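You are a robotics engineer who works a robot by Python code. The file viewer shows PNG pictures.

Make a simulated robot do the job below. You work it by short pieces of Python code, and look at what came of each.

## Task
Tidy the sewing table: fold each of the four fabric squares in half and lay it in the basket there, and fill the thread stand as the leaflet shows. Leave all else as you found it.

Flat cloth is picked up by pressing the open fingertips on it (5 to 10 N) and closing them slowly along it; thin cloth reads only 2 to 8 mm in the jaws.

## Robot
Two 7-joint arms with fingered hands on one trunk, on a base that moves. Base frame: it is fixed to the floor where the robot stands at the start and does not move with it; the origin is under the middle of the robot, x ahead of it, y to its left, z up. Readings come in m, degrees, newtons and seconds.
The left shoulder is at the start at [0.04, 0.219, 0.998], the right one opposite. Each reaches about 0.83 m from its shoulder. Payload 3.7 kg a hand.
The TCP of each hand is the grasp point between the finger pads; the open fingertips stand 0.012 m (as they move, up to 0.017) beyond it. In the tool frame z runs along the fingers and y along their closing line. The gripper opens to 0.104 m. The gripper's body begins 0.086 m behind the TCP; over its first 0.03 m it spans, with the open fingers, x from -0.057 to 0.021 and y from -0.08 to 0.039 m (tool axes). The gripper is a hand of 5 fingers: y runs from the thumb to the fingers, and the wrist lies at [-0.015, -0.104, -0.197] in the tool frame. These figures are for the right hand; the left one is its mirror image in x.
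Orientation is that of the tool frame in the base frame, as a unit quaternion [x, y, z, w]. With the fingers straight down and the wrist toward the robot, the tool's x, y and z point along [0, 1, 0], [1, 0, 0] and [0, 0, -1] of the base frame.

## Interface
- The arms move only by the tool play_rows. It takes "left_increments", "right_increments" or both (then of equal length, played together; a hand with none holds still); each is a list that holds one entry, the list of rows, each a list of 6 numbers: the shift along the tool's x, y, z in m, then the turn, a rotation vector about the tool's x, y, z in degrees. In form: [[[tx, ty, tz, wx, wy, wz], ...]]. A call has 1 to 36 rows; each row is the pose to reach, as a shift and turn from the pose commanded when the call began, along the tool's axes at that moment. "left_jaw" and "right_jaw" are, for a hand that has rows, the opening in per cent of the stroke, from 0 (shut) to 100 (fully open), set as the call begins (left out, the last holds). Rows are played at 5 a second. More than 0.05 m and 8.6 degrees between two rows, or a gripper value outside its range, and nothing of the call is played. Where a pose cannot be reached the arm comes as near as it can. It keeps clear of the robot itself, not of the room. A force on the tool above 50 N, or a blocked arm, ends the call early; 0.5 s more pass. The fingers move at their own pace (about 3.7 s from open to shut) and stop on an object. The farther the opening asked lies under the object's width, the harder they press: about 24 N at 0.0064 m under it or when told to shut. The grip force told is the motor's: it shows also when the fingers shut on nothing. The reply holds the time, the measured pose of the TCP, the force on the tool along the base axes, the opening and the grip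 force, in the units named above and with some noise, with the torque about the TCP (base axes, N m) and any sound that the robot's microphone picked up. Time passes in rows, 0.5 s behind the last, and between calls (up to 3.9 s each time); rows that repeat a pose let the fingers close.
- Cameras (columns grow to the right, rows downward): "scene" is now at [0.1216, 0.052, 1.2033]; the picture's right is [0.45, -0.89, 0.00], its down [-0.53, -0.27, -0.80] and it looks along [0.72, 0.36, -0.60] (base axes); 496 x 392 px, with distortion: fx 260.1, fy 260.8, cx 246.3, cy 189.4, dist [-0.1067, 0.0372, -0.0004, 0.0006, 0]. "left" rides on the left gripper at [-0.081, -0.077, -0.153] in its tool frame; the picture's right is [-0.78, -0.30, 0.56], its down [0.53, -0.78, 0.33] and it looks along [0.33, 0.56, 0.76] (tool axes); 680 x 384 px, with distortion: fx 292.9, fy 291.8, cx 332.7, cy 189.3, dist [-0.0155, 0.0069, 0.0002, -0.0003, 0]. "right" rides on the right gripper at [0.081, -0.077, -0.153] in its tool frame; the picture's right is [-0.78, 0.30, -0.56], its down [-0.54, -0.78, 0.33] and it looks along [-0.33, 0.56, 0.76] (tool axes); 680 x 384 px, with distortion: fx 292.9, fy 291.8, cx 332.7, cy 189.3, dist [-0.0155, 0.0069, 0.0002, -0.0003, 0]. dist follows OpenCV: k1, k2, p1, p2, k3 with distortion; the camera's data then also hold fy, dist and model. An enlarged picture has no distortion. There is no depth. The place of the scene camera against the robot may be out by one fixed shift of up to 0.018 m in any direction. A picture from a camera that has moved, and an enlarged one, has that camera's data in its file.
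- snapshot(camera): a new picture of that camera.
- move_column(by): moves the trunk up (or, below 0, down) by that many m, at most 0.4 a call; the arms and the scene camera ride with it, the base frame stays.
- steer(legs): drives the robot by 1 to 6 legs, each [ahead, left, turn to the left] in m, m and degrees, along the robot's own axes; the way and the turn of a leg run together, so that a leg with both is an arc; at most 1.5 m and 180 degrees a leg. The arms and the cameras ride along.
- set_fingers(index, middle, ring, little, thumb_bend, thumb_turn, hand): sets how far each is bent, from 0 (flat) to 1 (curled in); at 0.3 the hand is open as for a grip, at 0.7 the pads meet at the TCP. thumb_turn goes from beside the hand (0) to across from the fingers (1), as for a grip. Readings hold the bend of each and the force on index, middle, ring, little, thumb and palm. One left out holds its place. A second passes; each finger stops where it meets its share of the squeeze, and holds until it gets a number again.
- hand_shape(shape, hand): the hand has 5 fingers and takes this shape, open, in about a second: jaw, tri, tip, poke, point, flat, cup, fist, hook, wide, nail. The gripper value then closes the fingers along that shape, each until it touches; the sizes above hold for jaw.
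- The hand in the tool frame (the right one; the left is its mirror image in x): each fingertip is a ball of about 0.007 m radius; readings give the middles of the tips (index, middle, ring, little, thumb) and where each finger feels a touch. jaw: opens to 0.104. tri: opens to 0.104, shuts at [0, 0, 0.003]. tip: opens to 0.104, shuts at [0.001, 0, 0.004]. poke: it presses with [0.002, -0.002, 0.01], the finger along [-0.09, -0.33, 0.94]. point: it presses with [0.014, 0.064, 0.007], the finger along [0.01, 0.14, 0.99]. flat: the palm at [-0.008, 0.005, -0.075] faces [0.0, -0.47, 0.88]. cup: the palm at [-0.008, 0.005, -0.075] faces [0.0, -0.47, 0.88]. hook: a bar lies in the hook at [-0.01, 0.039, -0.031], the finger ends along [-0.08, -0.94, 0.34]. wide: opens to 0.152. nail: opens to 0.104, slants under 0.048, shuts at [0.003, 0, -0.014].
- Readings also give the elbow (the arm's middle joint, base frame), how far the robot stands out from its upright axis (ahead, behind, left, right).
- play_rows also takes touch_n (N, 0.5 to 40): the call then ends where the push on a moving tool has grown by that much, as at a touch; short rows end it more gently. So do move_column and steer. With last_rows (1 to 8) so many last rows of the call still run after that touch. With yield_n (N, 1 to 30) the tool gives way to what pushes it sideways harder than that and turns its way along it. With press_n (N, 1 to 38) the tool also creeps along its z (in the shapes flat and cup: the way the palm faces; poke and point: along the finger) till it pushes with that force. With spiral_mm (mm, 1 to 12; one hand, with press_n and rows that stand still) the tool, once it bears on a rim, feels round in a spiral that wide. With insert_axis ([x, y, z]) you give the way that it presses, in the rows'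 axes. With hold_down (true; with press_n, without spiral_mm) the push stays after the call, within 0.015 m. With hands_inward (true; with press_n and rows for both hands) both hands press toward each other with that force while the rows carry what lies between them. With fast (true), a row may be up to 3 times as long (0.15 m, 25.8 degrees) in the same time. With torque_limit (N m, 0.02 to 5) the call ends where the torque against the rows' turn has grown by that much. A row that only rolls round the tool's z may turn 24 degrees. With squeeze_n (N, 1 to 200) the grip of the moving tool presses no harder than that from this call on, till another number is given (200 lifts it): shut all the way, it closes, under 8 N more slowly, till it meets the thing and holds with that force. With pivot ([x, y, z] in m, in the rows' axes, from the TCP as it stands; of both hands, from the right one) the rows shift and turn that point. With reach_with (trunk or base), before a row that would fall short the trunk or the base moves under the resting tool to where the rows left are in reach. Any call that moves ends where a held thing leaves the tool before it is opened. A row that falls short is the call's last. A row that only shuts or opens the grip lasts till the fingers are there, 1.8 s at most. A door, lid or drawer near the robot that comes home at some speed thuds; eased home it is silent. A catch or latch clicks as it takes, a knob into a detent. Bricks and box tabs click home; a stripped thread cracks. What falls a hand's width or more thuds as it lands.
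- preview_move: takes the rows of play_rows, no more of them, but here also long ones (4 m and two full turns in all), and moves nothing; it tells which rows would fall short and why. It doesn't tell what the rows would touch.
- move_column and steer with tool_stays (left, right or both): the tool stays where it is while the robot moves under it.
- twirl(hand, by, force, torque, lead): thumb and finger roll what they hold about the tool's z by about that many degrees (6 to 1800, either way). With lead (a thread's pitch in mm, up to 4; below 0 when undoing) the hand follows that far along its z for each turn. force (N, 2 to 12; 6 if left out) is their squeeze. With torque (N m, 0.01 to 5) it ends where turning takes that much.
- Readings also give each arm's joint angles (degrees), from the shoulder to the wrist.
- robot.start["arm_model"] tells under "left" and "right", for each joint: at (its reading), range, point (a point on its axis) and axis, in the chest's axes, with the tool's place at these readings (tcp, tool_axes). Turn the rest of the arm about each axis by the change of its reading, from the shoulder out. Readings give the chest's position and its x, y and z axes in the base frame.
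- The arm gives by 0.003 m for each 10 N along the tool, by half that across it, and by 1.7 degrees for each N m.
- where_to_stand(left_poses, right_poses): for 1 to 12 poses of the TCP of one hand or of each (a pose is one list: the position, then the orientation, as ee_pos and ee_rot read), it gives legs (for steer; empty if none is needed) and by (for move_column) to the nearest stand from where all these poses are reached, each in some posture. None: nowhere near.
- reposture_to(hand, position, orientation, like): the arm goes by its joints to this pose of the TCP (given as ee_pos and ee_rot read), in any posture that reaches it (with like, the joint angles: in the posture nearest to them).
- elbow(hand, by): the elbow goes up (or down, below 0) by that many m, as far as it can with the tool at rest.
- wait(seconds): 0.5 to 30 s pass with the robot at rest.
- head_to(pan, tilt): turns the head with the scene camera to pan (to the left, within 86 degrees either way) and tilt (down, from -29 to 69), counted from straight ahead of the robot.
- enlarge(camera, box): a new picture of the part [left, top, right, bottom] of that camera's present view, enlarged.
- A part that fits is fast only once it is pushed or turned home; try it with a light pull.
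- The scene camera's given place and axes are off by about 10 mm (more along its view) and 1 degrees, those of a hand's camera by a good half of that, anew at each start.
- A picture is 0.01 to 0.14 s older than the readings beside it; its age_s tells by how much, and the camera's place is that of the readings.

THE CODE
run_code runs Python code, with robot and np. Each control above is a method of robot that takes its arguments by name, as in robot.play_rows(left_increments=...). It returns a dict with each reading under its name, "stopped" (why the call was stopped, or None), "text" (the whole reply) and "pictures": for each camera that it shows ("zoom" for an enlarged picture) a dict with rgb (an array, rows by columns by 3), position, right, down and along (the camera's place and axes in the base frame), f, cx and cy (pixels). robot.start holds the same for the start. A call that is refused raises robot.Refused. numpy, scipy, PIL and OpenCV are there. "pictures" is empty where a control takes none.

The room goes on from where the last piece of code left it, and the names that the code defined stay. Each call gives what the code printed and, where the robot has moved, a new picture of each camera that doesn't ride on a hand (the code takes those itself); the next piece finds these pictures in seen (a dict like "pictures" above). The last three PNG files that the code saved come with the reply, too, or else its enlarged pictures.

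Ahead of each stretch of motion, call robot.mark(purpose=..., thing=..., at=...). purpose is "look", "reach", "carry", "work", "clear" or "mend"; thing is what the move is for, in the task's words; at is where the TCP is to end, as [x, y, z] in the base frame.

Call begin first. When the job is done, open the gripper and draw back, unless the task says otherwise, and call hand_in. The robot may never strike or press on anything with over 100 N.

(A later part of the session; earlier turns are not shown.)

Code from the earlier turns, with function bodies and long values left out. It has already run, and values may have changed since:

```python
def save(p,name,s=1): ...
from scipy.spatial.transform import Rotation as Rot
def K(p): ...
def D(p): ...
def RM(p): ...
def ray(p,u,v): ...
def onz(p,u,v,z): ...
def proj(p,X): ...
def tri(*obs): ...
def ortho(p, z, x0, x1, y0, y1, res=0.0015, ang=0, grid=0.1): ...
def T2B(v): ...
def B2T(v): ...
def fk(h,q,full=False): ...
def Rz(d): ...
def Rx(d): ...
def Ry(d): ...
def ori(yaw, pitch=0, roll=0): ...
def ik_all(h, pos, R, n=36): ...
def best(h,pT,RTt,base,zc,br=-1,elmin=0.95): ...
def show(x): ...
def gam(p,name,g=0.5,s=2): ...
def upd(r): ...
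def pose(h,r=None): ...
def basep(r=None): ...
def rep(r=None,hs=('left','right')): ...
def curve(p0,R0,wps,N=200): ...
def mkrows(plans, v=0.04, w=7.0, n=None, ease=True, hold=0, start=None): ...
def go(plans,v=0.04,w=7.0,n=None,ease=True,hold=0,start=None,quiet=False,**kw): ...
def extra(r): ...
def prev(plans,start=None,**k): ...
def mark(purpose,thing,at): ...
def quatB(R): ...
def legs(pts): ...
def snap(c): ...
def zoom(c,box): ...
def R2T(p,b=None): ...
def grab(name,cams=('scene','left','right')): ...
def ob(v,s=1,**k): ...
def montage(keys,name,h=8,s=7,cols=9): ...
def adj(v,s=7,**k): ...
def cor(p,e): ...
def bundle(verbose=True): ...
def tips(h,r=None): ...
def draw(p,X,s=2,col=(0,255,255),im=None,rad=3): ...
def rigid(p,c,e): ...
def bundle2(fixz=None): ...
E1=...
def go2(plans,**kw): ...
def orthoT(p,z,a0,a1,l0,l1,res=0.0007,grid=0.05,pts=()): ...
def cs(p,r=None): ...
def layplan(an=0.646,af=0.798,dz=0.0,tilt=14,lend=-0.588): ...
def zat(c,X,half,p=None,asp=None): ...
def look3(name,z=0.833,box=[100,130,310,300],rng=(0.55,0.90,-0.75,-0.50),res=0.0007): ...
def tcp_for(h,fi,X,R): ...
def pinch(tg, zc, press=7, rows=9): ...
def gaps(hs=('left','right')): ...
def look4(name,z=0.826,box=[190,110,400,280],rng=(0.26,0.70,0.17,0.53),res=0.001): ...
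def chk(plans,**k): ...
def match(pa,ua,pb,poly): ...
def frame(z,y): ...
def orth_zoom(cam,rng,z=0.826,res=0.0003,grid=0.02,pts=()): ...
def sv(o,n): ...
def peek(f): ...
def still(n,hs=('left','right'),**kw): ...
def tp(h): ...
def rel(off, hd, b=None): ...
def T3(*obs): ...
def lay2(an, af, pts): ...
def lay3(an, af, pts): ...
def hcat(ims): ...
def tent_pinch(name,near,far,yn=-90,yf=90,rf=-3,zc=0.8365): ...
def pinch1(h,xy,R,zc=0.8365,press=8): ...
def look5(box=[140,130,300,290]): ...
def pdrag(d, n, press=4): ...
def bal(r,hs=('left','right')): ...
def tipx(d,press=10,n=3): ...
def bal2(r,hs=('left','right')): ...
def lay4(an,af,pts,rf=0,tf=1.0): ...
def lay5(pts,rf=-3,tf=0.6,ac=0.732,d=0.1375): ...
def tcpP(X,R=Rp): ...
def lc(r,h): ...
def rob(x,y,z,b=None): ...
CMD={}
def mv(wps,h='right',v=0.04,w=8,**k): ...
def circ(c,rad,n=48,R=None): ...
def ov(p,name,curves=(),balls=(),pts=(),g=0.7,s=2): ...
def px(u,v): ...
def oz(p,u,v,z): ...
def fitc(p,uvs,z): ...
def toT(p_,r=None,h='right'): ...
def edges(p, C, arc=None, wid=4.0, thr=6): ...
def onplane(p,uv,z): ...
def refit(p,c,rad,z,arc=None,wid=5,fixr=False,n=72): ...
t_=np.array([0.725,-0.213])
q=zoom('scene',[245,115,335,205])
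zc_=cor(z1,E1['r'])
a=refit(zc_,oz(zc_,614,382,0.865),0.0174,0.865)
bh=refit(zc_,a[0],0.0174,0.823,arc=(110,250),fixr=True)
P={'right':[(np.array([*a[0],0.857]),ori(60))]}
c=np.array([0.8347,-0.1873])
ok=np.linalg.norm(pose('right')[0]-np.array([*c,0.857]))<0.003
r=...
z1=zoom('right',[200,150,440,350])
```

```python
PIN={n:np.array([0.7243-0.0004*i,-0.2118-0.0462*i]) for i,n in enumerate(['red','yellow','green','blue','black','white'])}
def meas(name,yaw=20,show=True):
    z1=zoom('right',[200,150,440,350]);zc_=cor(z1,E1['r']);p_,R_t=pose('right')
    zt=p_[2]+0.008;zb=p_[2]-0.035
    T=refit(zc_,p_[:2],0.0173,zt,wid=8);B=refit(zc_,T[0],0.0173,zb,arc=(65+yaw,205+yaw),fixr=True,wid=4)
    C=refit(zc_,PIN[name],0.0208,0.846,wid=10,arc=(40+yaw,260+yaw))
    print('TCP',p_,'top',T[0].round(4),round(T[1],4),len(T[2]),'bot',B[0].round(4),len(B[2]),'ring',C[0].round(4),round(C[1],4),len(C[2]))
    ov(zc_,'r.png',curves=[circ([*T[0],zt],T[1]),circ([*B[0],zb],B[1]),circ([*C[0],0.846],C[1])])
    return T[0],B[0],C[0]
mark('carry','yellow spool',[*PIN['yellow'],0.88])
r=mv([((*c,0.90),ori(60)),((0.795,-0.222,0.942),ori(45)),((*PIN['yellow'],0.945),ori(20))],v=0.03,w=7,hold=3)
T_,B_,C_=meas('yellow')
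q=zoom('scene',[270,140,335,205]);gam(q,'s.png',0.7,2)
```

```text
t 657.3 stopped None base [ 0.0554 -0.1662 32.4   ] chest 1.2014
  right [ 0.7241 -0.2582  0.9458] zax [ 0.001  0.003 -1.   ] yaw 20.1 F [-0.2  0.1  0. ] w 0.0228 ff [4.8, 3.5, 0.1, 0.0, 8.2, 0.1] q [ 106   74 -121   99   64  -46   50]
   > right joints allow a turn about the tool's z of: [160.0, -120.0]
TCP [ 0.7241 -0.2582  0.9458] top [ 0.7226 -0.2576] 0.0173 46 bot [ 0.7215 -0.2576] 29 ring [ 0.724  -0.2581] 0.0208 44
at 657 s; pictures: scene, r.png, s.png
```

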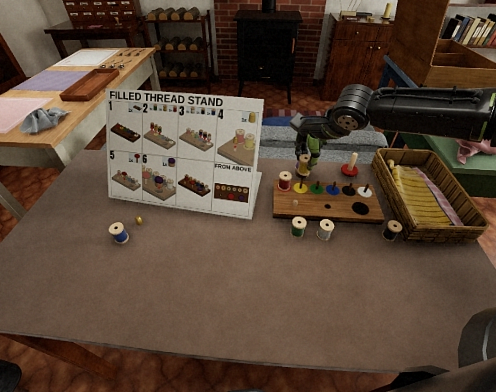

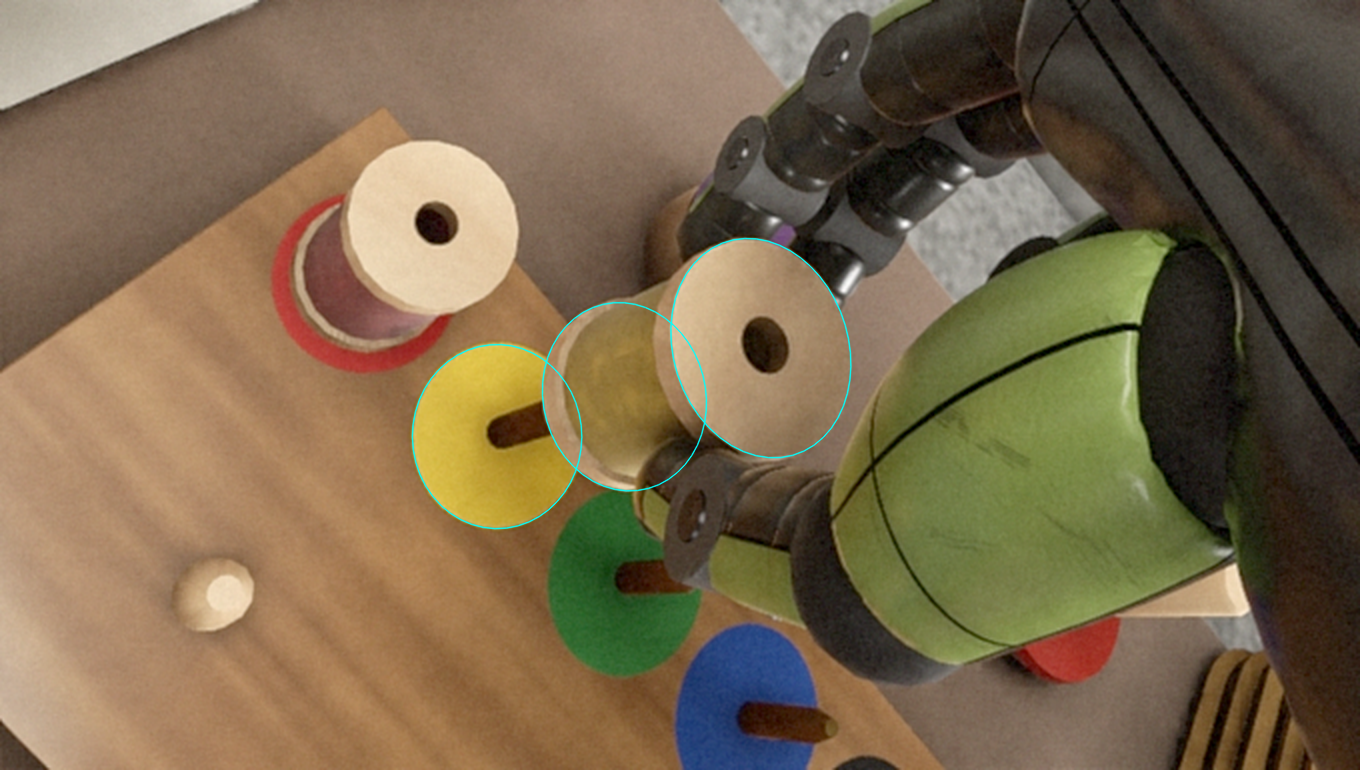

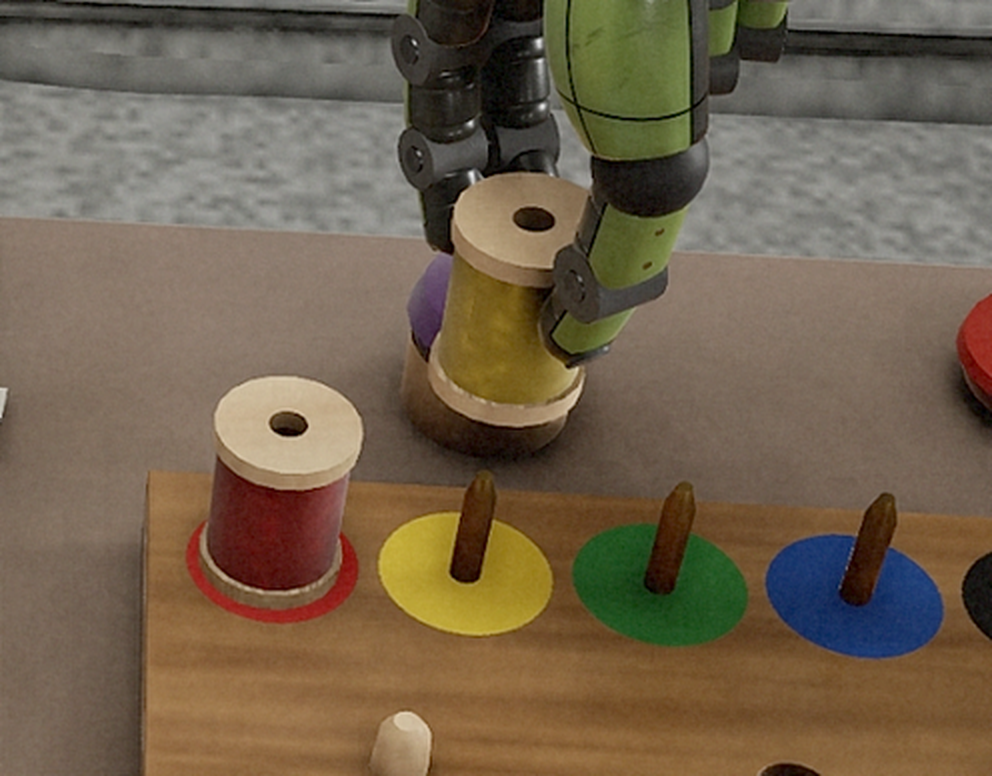

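```python
def insert(T,B,C,L=0.043,db=0.035,z1=0.922,z2=0.876,k=0.7,tn=3):
    p,R=CMD.get('right') or pose('right')
    d=np.r_[(T-B)*k,0];ax=np.cross([0,0,-1],d)/L;dR=Rot.from_rotvec(ax).as_matrix()
    t=p[:2]+(C-B)-d[:2]*db/L;R2=dR@R
    print('shift',(t-p[:2]).round(4),'tilt',np.degrees(ax).round(1))
    r=mv([((*t,z1),R2)],v=0.015,quiet=True)
    r=mv([((*t,z2),R2)],v=0.004,ease=False,touch_n=tn,quiet=True);rep(r,('right',))
    return t,R2,pose('right')[0][2]
def release(name,t,jaw=46):
    mark('clear',name,[*t,0.92])
    r=still(3,('right',),right_jaw=jaw);CMD['right']=None
    return r
t_,R2,z_=insert(T_,B_,C_)
if z_<0.8835:
    release('yellow spool',t_)
    mark('reach','green spool',[0.586,-0.243,0.857])
    r=mv([((*t_,0.92),R2),((0.66,-0.25,0.935),ori(22)),((0.586,-0.243,0.915),ori(25))],v=0.03,w=7,right_jaw=50,hold=3)
z1=zoom('right',[200,150,440,350]);gam(z1,'r.png',0.7,2)
q=zoom('scene',[265,160,355,250]);gam(q,'s.png',0.7,2)
```

```text
shift [ 0.0019 -0.0005] tilt [-0.1 -1.1 -0. ]
t 661.5 stopped stopped in row 12 (right hand): the force on the tool changed by as much as was asked; the commanded pose now lies on the row's line, as far along as the tool got base [ 0.0554 -0.1662 32.4   ] chest 1.2014
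  right [ 0.7257 -0.2587  0.8812] zax [ 0.021 -0.005 -1.   ] yaw 20.2 F [-0.1 -0.4  1.3] w 0.0228 ff [5.2, 4.7, 0.1, 0.0, 8.7, 0.0] q [  96   72 -121   95   53  -38   59]
t 666.4 stopped None base [ 0.0554 -0.1662 32.4   ] chest 1.2014
  right [ 0.5866 -0.2437  0.9149] zax [ 0.002  0.004 -1.   ] yaw 24.8 F [-0.4 -0.  -0.1] w 0.0512 ff [0.0, 0.0, 0.1, 0.1, 0.0, 0.0] q [  97   85 -118  128   42  -54   68]
   > right joints allow a turn about the tool's z of: [110.0, -220.0]
at 666 s; pictures: scene, r.png, s.png
```

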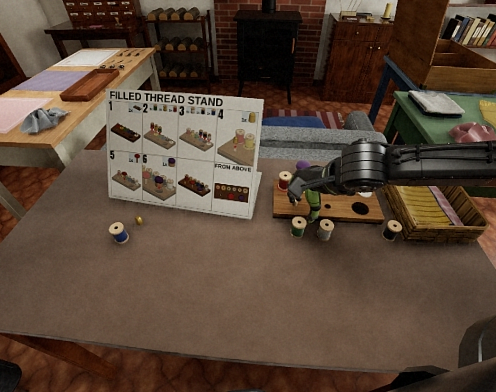

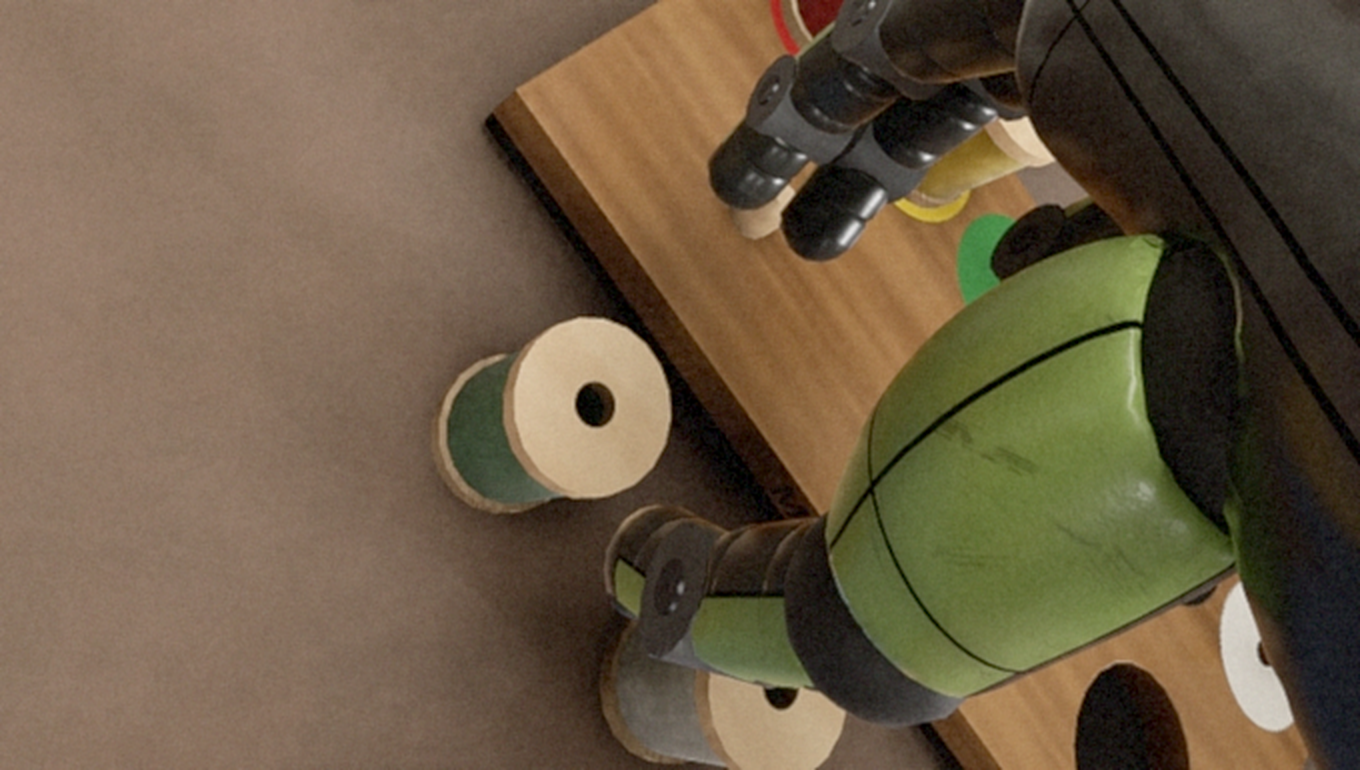

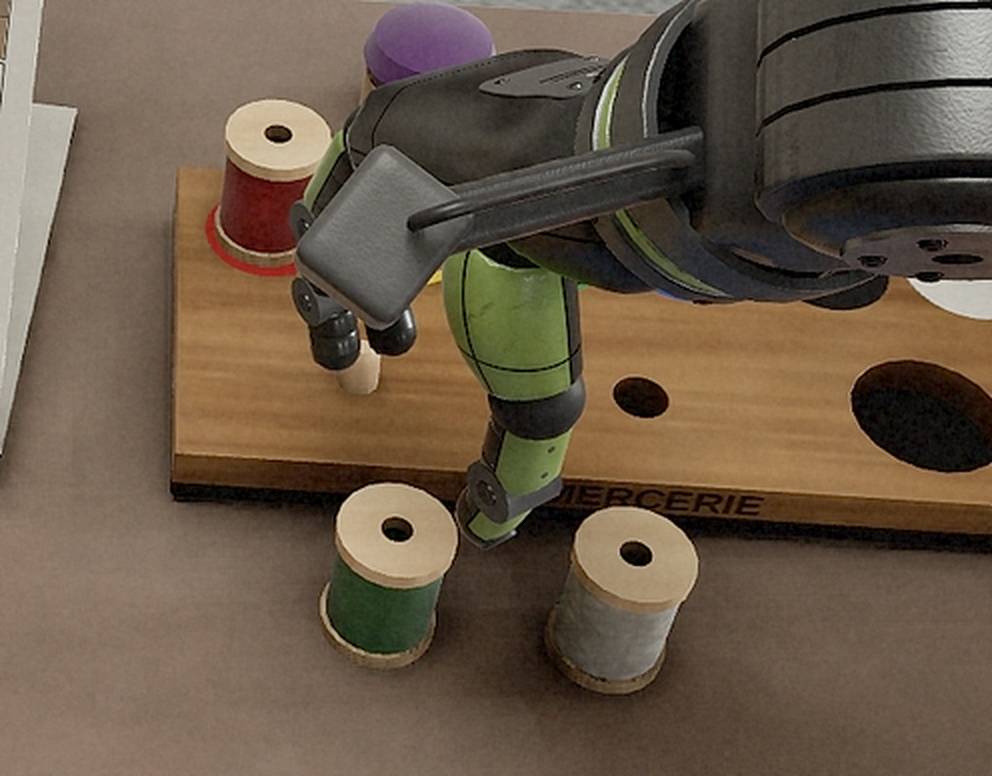

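```python
def locate(z1,u,v,yaw):
    zc_=cor(z1,E1['r'])
    a=refit(zc_,oz(zc_,u,v,0.865),0.0174,0.865);bh=refit(zc_,a[0],0.0173,0.822,arc=(65+yaw,205+yaw),fixr=True)
    print('top',a[0].round(4),round(a[1],5),len(a[2]),'bot',bh[0].round(4),len(bh[2]))
    return a[0]
def pick(c,yaw,jaw=None,z=0.857):
    k={} if jaw is None else {'right_jaw':jaw}
    r=mv([((*c,0.888),ori(yaw)),((*c,z),ori(yaw))],v=0.02,w=6,touch_n=4,**k)
    assert np.linalg.norm(pose('right')[0]-np.array([*c,z]))<0.003
    r=still(6,('right',),right_jaw=0,squeeze_n=8);rep(r,('right',))
    print(r['right_width'],r['right_finger_force'],r.get('right_touch'))
    assert 0.019<r['right_width']<0.031 and min(r['right_finger forces'][:2])>1.5
c=locate(z1,595,404,25)
print('edge',oz(cor(z1,E1['r']),680,330,0.846),oz(cor(z1,E1['r']),800,490,0.846))
pick(c,45,jaw=45)
mark('carry','green spool',[*PIN['green'],0.88])
r=mv([((*c,0.90),ori(45)),((0.64,-0.275,0.942),ori(35)),((*(PIN['green']+[0.001,0]),0.945),ori(20))],v=0.03,w=7,hold=3)
T_,B_,C_=meas('green')
```

```text
top [ 0.5852 -0.2435] 0.01732 67 bot [ 0.5865 -0.2438] 18
edge [ 0.6233 -0.2484  0.846 ] [ 0.6239 -0.2961  0.846 ]
t 669.5 stopped None base [ 0.0554 -0.1662 32.4   ] chest 1.2014
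  right [ 0.5852 -0.2439  0.8561] zax [ 0.002  0.004 -1.   ] yaw 45.1 F [-0.6 -0.2 -0.1] w 0.0472 ff [0.0, 0.0, 0.0, 0.0, 0.0, 0.0] q [  90   84 -121  118   45  -32   46]
   > right joints allow a turn about the tool's z of: [140.0, 0.0]
t 672.2 stopped None base [ 0.0554 -0.1662 32.4   ] chest 1.2014
  right [ 0.5852 -0.2441  0.8561] zax [ 0.002  0.004 -1.   ] yaw 45.0 F [-0.5 -0.1 -0.1] w 0.0244 ff [4.1, 3.9, 0.0, 0.0, 7.4, 0.0] q [  90   84 -121  118   45  -32   47]
0.0244 7.9 [[0.0059, 0.015, 0.0042], [-0.0085, 0.0155, 0.0042], None, None, [-0.0006, -0.0157, 0.0033]]
t 674.7 stopped None base [ 0.0554 -0.1663 32.4   ] chest 1.2024
  right [ 0.7253 -0.3045  0.9441] zax [-0.     0.004 -1.   ] yaw 19.8 F [-0.7  0.2 -0.3] w 0.0244 ff [4.6, 4.0, 0.0, 0.0, 8.0, 0.1] q [ 100   81 -112   98   66  -46   41]
   > right joints allow a turn about the tool's z of: [160.0, -120.0]
TCP [ 0.7253 -0.3045  0.9441] top [ 0.7257 -0.3062] 0.0191 30 bot [ 0.7259 -0.3054] 27 ring [ 0.7243 -0.3041] 0.0207 45
at 675 s; pictures: scene, r.png
```

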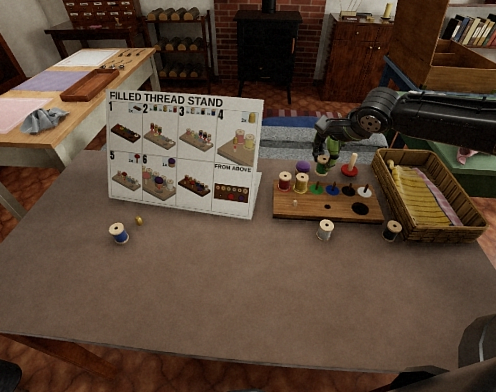

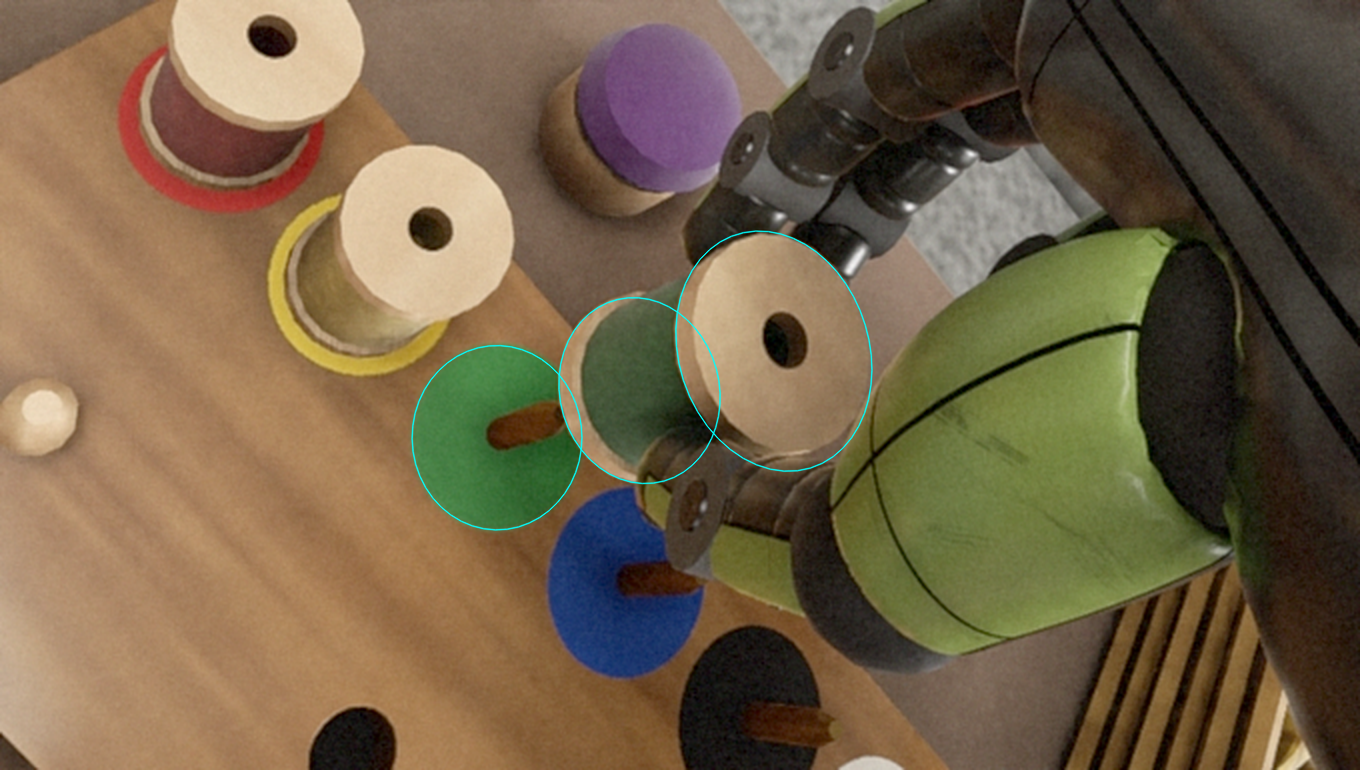

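```python
def holepx(p,uv0,rad=26):
    g=p['rgb'].astype(float).mean(2);yy,xx=np.mgrid[:g.shape[0],:g.shape[1]];m=np.hypot(xx-uv0[0],yy-uv0[1])<rad
    hi=np.percentile(g[m],70);b=m&(g<0.55*hi)
    from scipy.ndimage import label
    lb,n=label(b);k=np.argmax(np.bincount(lb[b]));b=lb==k
    return xx[b].mean(),yy[b].mean()
def meas(name,yaw=20,dz=0.0):
    z1=zoom('right',[200,150,440,350]);zc_=cor(z1,E1['r']);p_,R_t=pose('right')
    zt=p_[2]+0.008+dz;zb=p_[2]-0.035+dz
    uv=holepx(zc_,proj(zc_,T2B(np.array([*p_[:2],zt])))[0]);T0=B2T(onz(zc_,*uv,zt))[:2]
    T=refit(zc_,T0,0.0173,zt,wid=2.5,fixr=True);B=refit(zc_,T[0]-[0.0007,0],0.0173,zb,arc=(65+yaw,205+yaw),fixr=True,wid=4)
    C=refit(zc_,PIN[name],0.0208,0.846,wid=10,arc=(40+yaw,260+yaw))
    print('TCP',p_,'hole',T0,'top',T[0].round(4),len(T[2]),'bot',B[0].round(4),len(B[2]),'ring',C[0].round(4),round(C[1],4),len(C[2]))
    ov(zc_,'r.png',curves=[circ([*T[0],zt],T[1]),circ([*B[0],zb],B[1]),circ([*C[0],0.846],C[1])])
    return T[0],B[0],C[0]
T_,B_,C_=meas('green',dz=0.001)
```

```text
TCP [ 0.7253 -0.3045  0.9441] hole [ 0.7267 -0.306 ] top [ 0.7268 -0.306 ] 50 bot [ 0.7254 -0.3052] 27 ring [ 0.7243 -0.3042] 0.0207 45
at 675 s; pictures: r.png
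```

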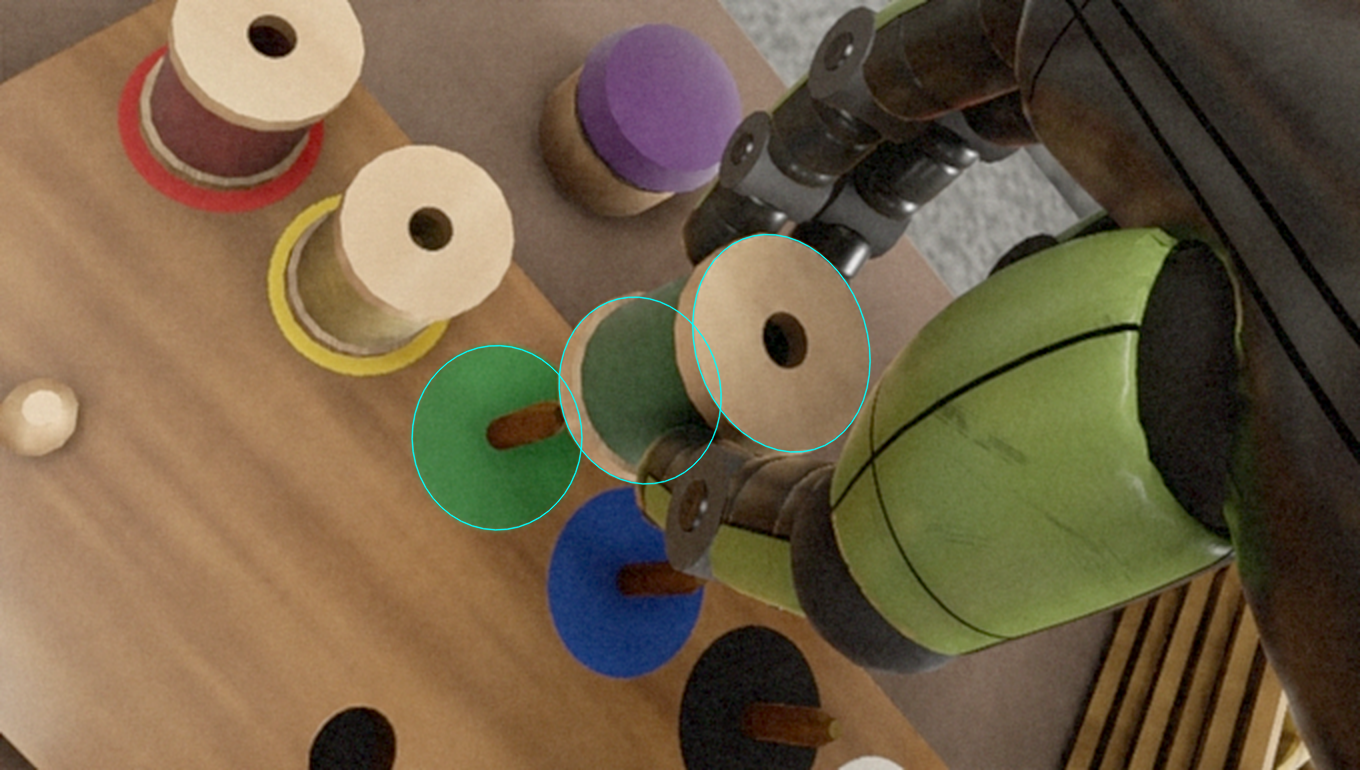

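```python
t_,R2,z_=insert(T_,B_,C_,k=0.4)
if z_<0.883:
    release('green spool',t_)
    mark('reach','white spool',[0.582,-0.310,0.857])
    r=mv([((*t_,0.92),R2),((0.655,-0.308,0.935),ori(30)),((0.582,-0.310,0.915),ori(42))],v=0.03,w=7,right_jaw=46,hold=3)
z1=zoom('right',[200,150,440,350]);gam(z1,'r.png',0.7,2)
```

```text
shift [-0.0016  0.0013] tilt [-0.4 -0.7 -0. ]
t 679.0 stopped stopped in row 12 (right hand): the force on the tool changed by as much as was asked; the commanded pose now lies on the row's line, as far along as the tool got base [ 0.0554 -0.1662 32.4   ] chest 1.2024
  right [ 0.7242 -0.3026  0.8798] zax [ 0.007 -0.001 -1.   ] yaw 19.9 F [-1.   0.3  0.3] w 0.0248 ff [4.7, 4.4, 0.1, 0.0, 8.4, 0.0] q [  91   78 -115   95   57  -37   50]
t 683.1 stopped None base [ 0.0554 -0.1662 32.4   ] chest 1.202
  right [ 0.5812 -0.3104  0.9148] zax [ 0.007 -0.005 -1.   ] yaw 42.1 F [-0.1  0.3 -0.3] w 0.048 ff [0.1, 0.1, 0.0, 0.0, 0.0, 0.0] q [  95  100 -114  123   64  -40   23]
   > right joints allow a turn about the tool's z of: [140.0, -190.0]
at 683 s; pictures: scene, r.png
```

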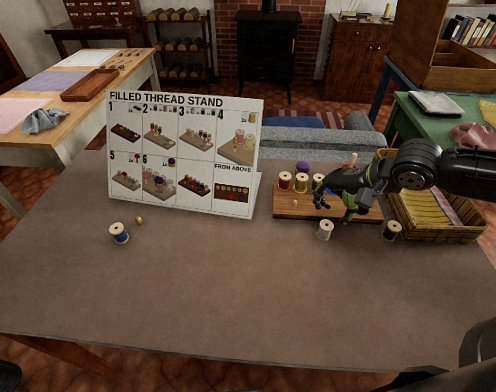

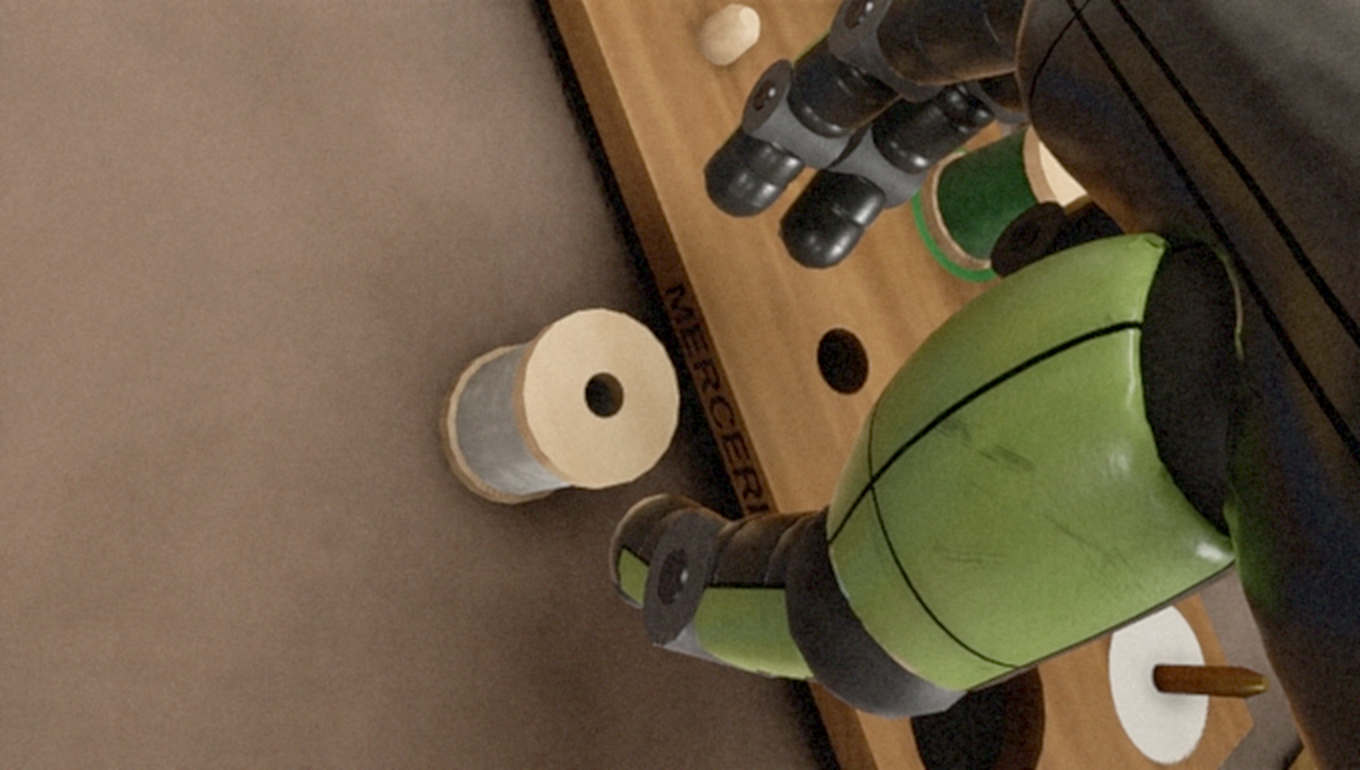

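```python
c=locate(z1,604,395,42)
pick(c,42);dz=0.857-pose('right')[0][2]
mark('carry','white spool',[*PIN['white'],0.88])
r=mv([((*c,0.90),ori(42)),((0.635,-0.365,0.942),ori(33)),((*(PIN['white']+[0.001,0]),0.945),ori(20))],v=0.035,w=7,hold=3)
T_,B_,C_=meas('white',dz=dz)
```

```text
top [ 0.5826 -0.3107] 0.01735 67 bot [ 0.5841 -0.3105] 21
t 685.8 stopped None base [ 0.0554 -0.1662 32.4   ] chest 1.2019
  right [ 0.582  -0.3116  0.8563] zax [ 0.004 -0.005 -1.   ] yaw 42.2 F [-0.2  0.3  0.1] w 0.048 ff [0.1, 0.0, 0.0, 0.0, 0.0, 0.1] q [  90   95 -121  118   52  -29   33]
   > right joints allow a turn about the tool's z of: [140.0, 0.0]
t 688.5 stopped None base [ 0.0554 -0.1662 32.4   ] chest 1.202
  right [ 0.5821 -0.3114  0.8568] zax [ 0.005 -0.003 -1.   ] yaw 42.1 F [-0.2  0.4  0.1] w 0.024 ff [4.4, 2.1, 0.0, 0.0, 6.3, 0.0] q [  90   95 -121  118   52  -29   33]
0.024 8.3 [[0.0083, 0.0157, 0.0035], [-0.0063, 0.0132, 0.0046], None, None, [0.0005, -0.0156, 0.003]]
t 691.3 stopped None base [ 0.0554 -0.1663 32.4   ] chest 1.2027
  right [ 0.7229 -0.4432  0.9455] zax [ 0.007 -0.001 -1.   ] yaw 20.0 F [-0.8  0.2  0. ] w 0.0264 ff [5.2, 2.7, 0.1, 0.1, 7.2, 0.1] q [  95   96 -105   91   82  -42   11]
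   > right joints allow a turn about the tool's z of: [170.0, -90.0]
TCP [ 0.7229 -0.4432  0.9455] hole [ 0.7241 -0.4404] top [ 0.724  -0.4401] 38 bot [ 0.7231 -0.4412] 28 ring [ 0.7239 -0.4427] 0.0209 45
at 691 s; pictures: scene, r.png
```

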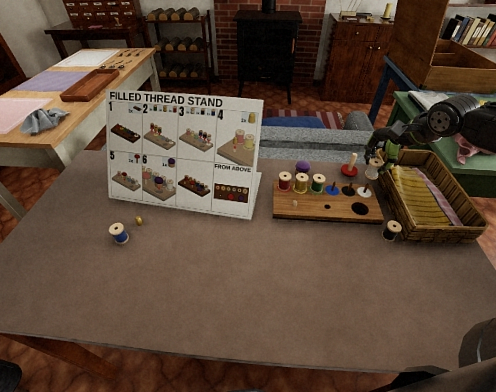

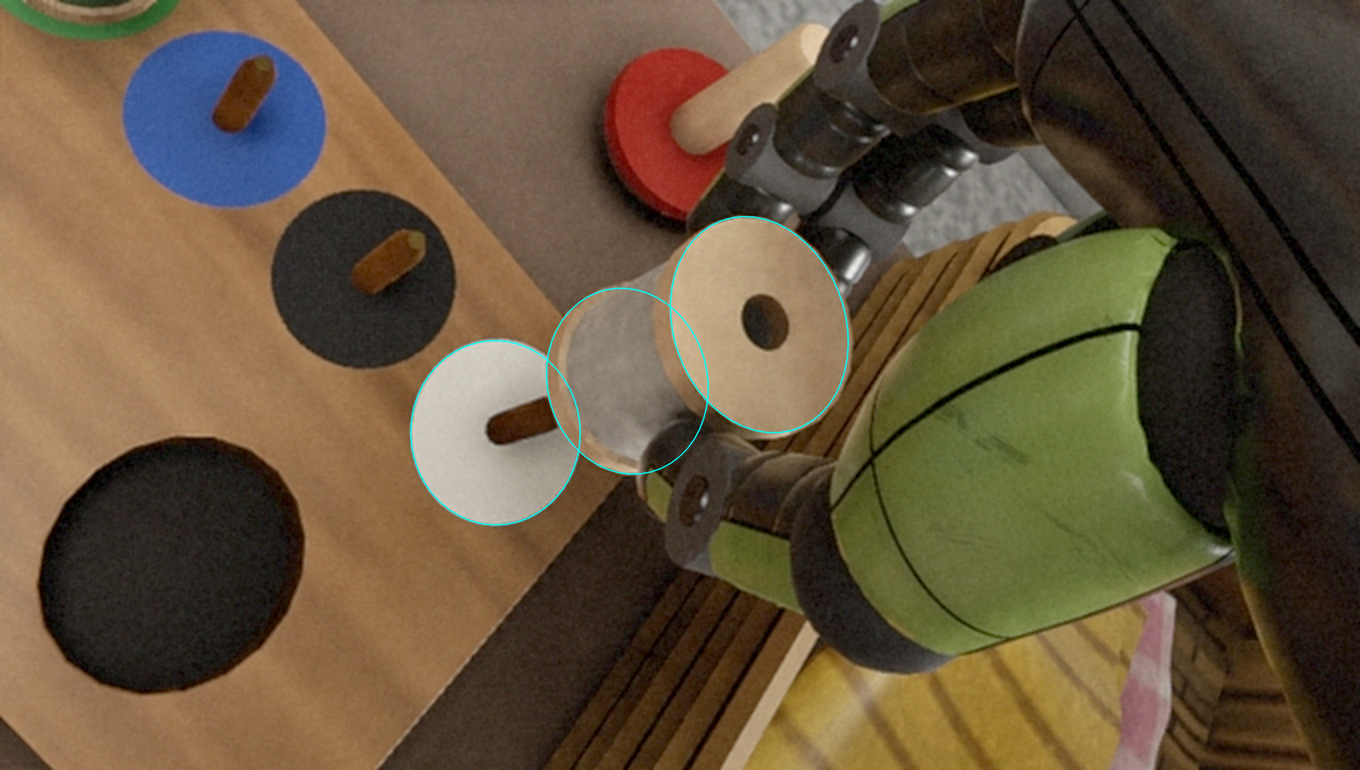

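```python
z1=zoom('right',[200,150,440,350]);zc_=cor(z1,E1['r']);HB=refit(zc_,oz(zc_,170,563,0.846),0.023,0.846,wid=10);print('big hole',HB[0],HB[1],len(HB[2]))
t_,R2,z_=insert(T_,B_,C_,k=0.6)
if z_<0.883:
    release('white spool',t_)
    mark('reach','black spool',[0.588,-0.480,0.859])
    r=mv([((*t_,0.92),R2),((0.655,-0.46,0.938),ori(27)),((0.588,-0.480,0.922),ori(35))],v=0.03,w=7,right_jaw=45,hold=3)
z1=zoom('right',[200,150,440,350]);gam(z1,'r.png',0.7,2)
q=zoom('scene',[350,170,430,250]);gam(q,'s.png',0.7,2)
```

```text
big hole [ 0.6596 -0.4149] 0.023127663605986143 72
shift [ 0.0003 -0.0021] tilt [ 0.9 -0.8  0. ]
t 696.0 stopped stopped in row 12 (right hand): the force on the tool changed by as much as was asked; the commanded pose now lies on the row's line, as far along as the tool got base [ 0.0554 -0.1662 32.4   ] chest 1.2027
  right [ 0.7236 -0.4446  0.8798] zax [ 0.019  0.011 -1.   ] yaw 20.1 F [ 0.5 -0.5  0.7] w 0.0256 ff [4.7, 2.9, 0.0, 0.0, 7.3, 0.0] q [  88   93 -112   87   83  -28   12]
t 700.6 stopped None base [ 0.0554 -0.1662 32.4   ] chest 1.2034
  right [ 0.587  -0.4803  0.9221] zax [ 0.004  0.001 -1.   ] yaw 35.0 F [-0.2  0.2  0.2] w 0.0472 ff [0.0, 0.0, 0.0, 0.1, 0.1, 0.1] q [  92  120 -107  110   94  -40  -18]
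   > right joints allow a turn about the tool's z of: [160.0, -170.0]
at 701 s; pictures: scene, r.png, s.png
```

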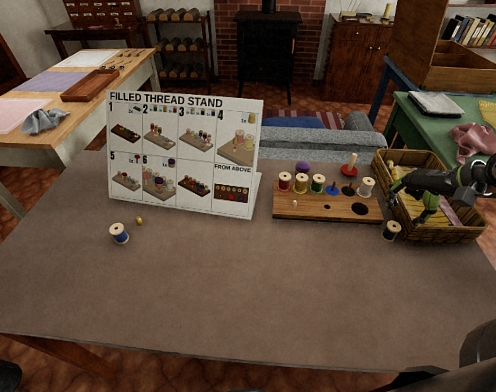

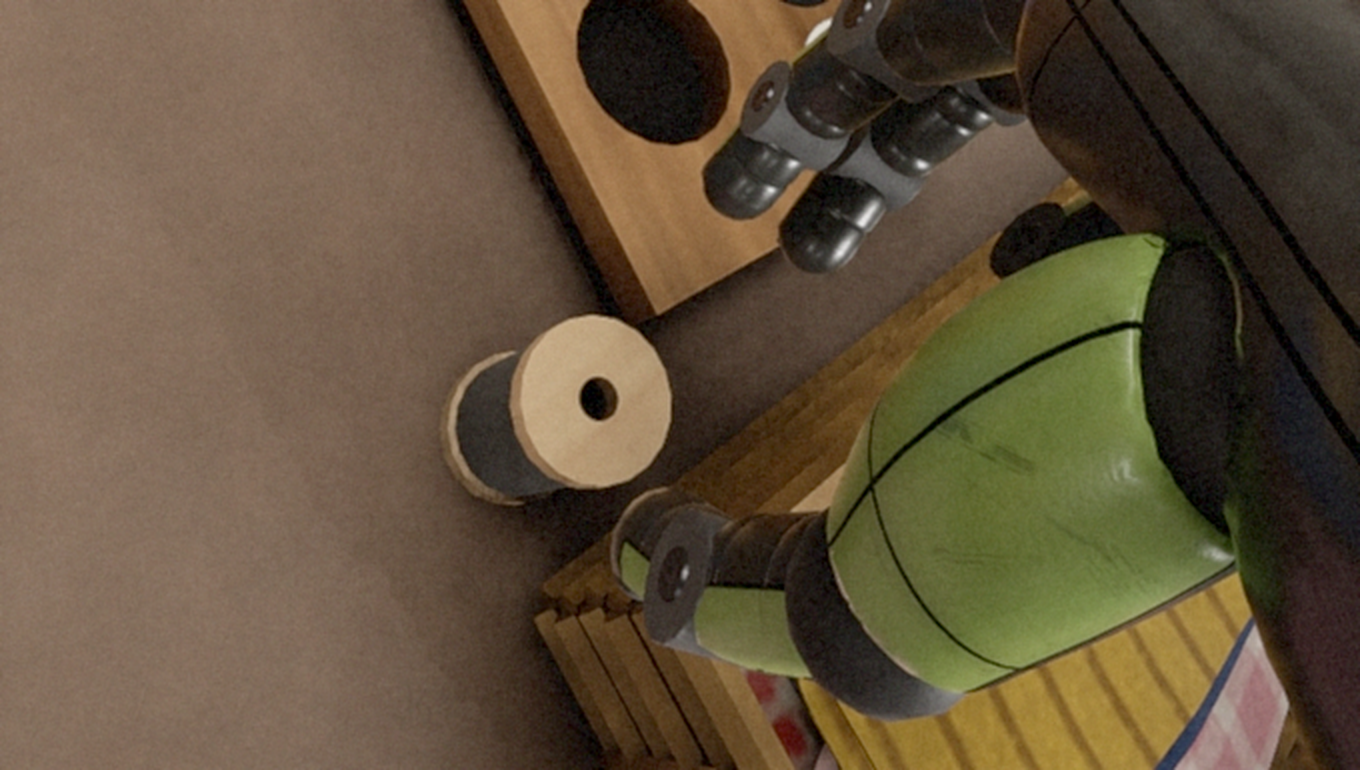

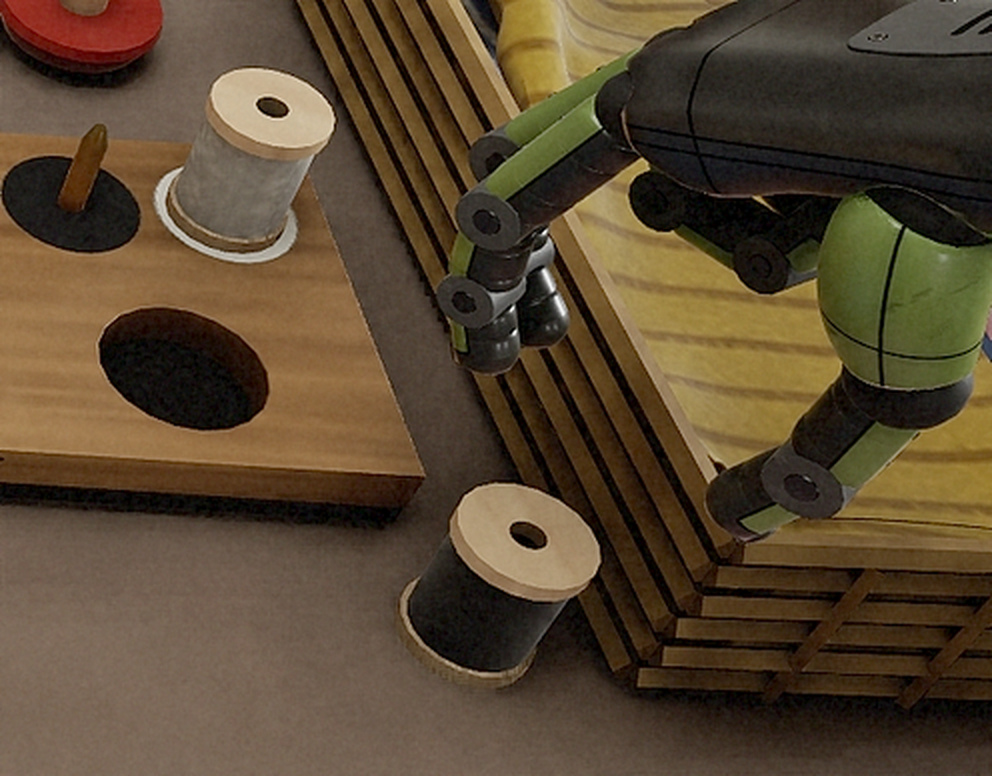

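```python
c=locate(z1,598,398,35);zc_=cor(z1,E1['r']);qc=cs(q)
print('stand corner',oz(zc_,658,315,0.846),oz(qc,424,477,0.846))
print('basket bottom corner',oz(zc_,540,600,0.826),oz(qc,625,680,0.826),'wall foot',oz(zc_,700,465,0.826),oz(zc_,940,277,0.826))
print('rim outer',oz(zc_,793,508,0.888),oz(zc_,838,470,0.888),oz(zc_,720,690,0.888),'scene',oz(qc,600,330,0.888),oz(qc,742,562,0.888))
print('curled knuckles',T3((zc_,*px(1028,243)),(qc,*px(660,200))),pose('right')[0])
```

```text
top [ 0.5908 -0.4809] 0.01729 67 bot [ 0.5927 -0.483 ] 12
stand corner [ 0.6254 -0.4737  0.846 ] [ 0.6175 -0.4713  0.846 ]
basket bottom corner [ 0.5764 -0.5163  0.826 ] [ 0.5688 -0.5155  0.826 ] wall foot [ 0.6289 -0.5131  0.826 ] [ 0.7388 -0.5098  0.826 ]
rim outer [ 0.605  -0.5167  0.888 ] [ 0.6192 -0.5166  0.888 ] [ 0.5731 -0.5334  0.888 ] scene [ 0.6362 -0.5067  0.888 ] [ 0.5613 -0.5137  0.888 ]
curled knuckles (array([ 0.6166, -0.4847,  0.9579]), [0.002, 0.002]) [ 0.587  -0.4803  0.9221]
at 701 s; pictures: none, as the robot has not moved
```

```python
pick(c+[0.0002,0],33,z=0.8595);dz=0.857-pose('right')[0][2]
mark('carry','black spool',[*PIN['black'],0.882])
r=mv([((*c,0.905),ori(33)),((0.635,-0.452,0.944),ori(28)),((*(PIN['black']+[0.001,0]),0.948),ori(20))],v=0.035,w=7,hold=3)
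T_,B_,C_=meas('black',dz=dz)
```

```text
t 703.6 stopped None base [ 0.0554 -0.1662 32.4   ] chest 1.2034
  right [ 0.5913 -0.4808  0.8596] zax [ 0.004  0.005 -1.   ] yaw 33.1 F [-0.6  0.   0.5] w 0.0472 ff [0.0, 0.0, 0.0, 0.1, 0.0, 0.0] q [  92  115 -119  105   93  -27  -17]
   > right joints allow a turn about the tool's z of: [0.0, -160.0]
t 706.3 stopped None base [ 0.0554 -0.1662 32.4   ] chest 1.2034
  right [ 0.5912 -0.4806  0.8599] zax [ 0.004  0.005 -1.   ] yaw 33.1 F [-0.7  0.1  0.8] w 0.0264 ff [3.1, 3.5, 0.1, 0.0, 6.2, 0.1] q [  92  115 -119  105   93  -27  -17]
0.0264 7.5 [[0.0068, 0.0149, 0.0033], [-0.0051, 0.0148, 0.0038], None, None, [0.0008, -0.0163, 0.0033]]
t 709.4 stopped None base [ 0.0554 -0.1662 32.4   ] chest 1.2025
  right [ 0.7238 -0.3969  0.9481] zax [ 0.002  0.005 -1.   ] yaw 20.3 F [-0.3  0.1  0.2] w 0.026 ff [3.0, 3.4, 0.1, 0.1, 6.1, 0.1] q [ 88  92 -99  95  77 -44  21]
   > right joints allow a turn about the tool's z of: [170.0, -100.0]
TCP [ 0.7238 -0.3969  0.9481] hole [ 0.7238 -0.3969] top [ 0.724  -0.3968] 62 bot [ 0.7228 -0.3966] 29 ring [ 0.7238 -0.3965] 0.0207 45
at 709 s; pictures: scene, r.png
```

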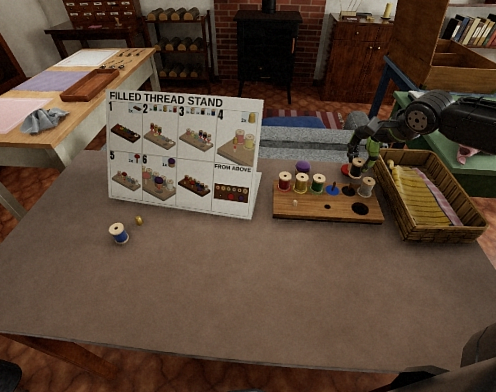

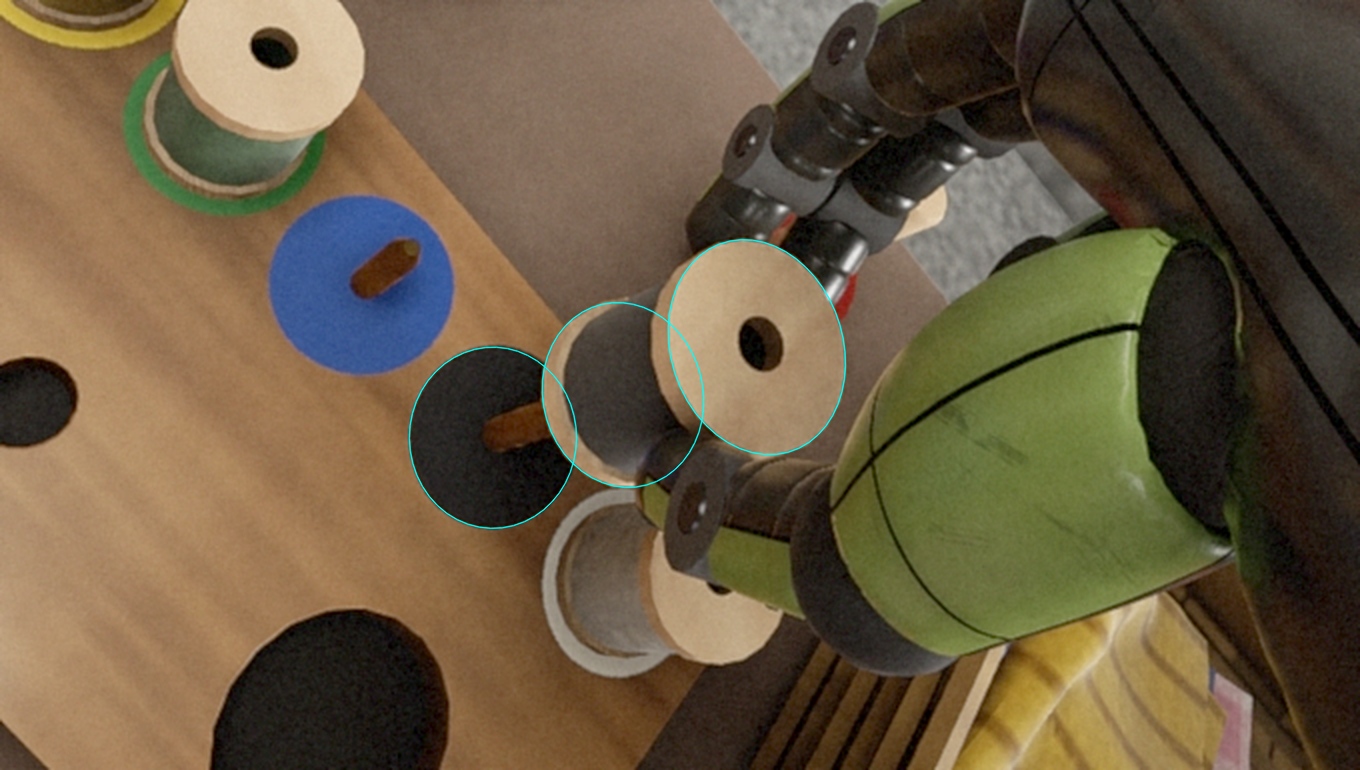

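```python
t_,R2,z_=insert(T_,B_,C_,k=0.4,z1=0.925,z2=0.879)
if z_<0.886:
    release('black spool',t_)
    mark('reach','blue spool',[0.529,0.193,0.857])
    r=mv([((*t_,0.925),R2),((0.62,-0.33,0.955),ori(28)),((0.52,-0.10,0.96),ori(45)),((0.51,0.11,0.945),ori(60)),((0.529,0.193,0.915),ori(65))],v=0.046,w=7,right_jaw=50,hold=3)
z1=zoom('right',[200,150,440,350]);gam(z1,'r.png',0.7,2)
```

```text
shift [0.0007 0.0002] tilt [-0.2 -0.6 -0. ]
t 713.6 stopped stopped in row 12 (right hand): the force on the tool changed by as much as was asked; the commanded pose now lies on the row's line, as far along as the tool got base [ 0.0554 -0.1662 32.4   ] chest 1.2025
  right [ 0.7245 -0.3967  0.8843] zax [ 0.011  0.001 -1.   ] yaw 20.3 F [-0.2  0.5  0.6] w 0.026 ff [3.1, 3.5, 0.1, 0.0, 6.3, 0.1] q [  81   89 -103   91   72  -32   26]
t 721.1 stopped None base [ 0.0554 -0.1662 32.4   ] chest 1.2019
  right [0.532  0.1943 0.9139] zax [-0.001 -0.004 -1.   ] yaw 64.7 F [-0.5  0.5  0.4] w 0.0512 ff [0.0, 0.0, 0.1, 0.0, 0.0, 0.0] q [ 82  11 -95  70  64 -50  37]
   > right joints allow a turn about the tool's z of: [90.0, -60.0]
at 721 s; pictures: scene, r.png
```

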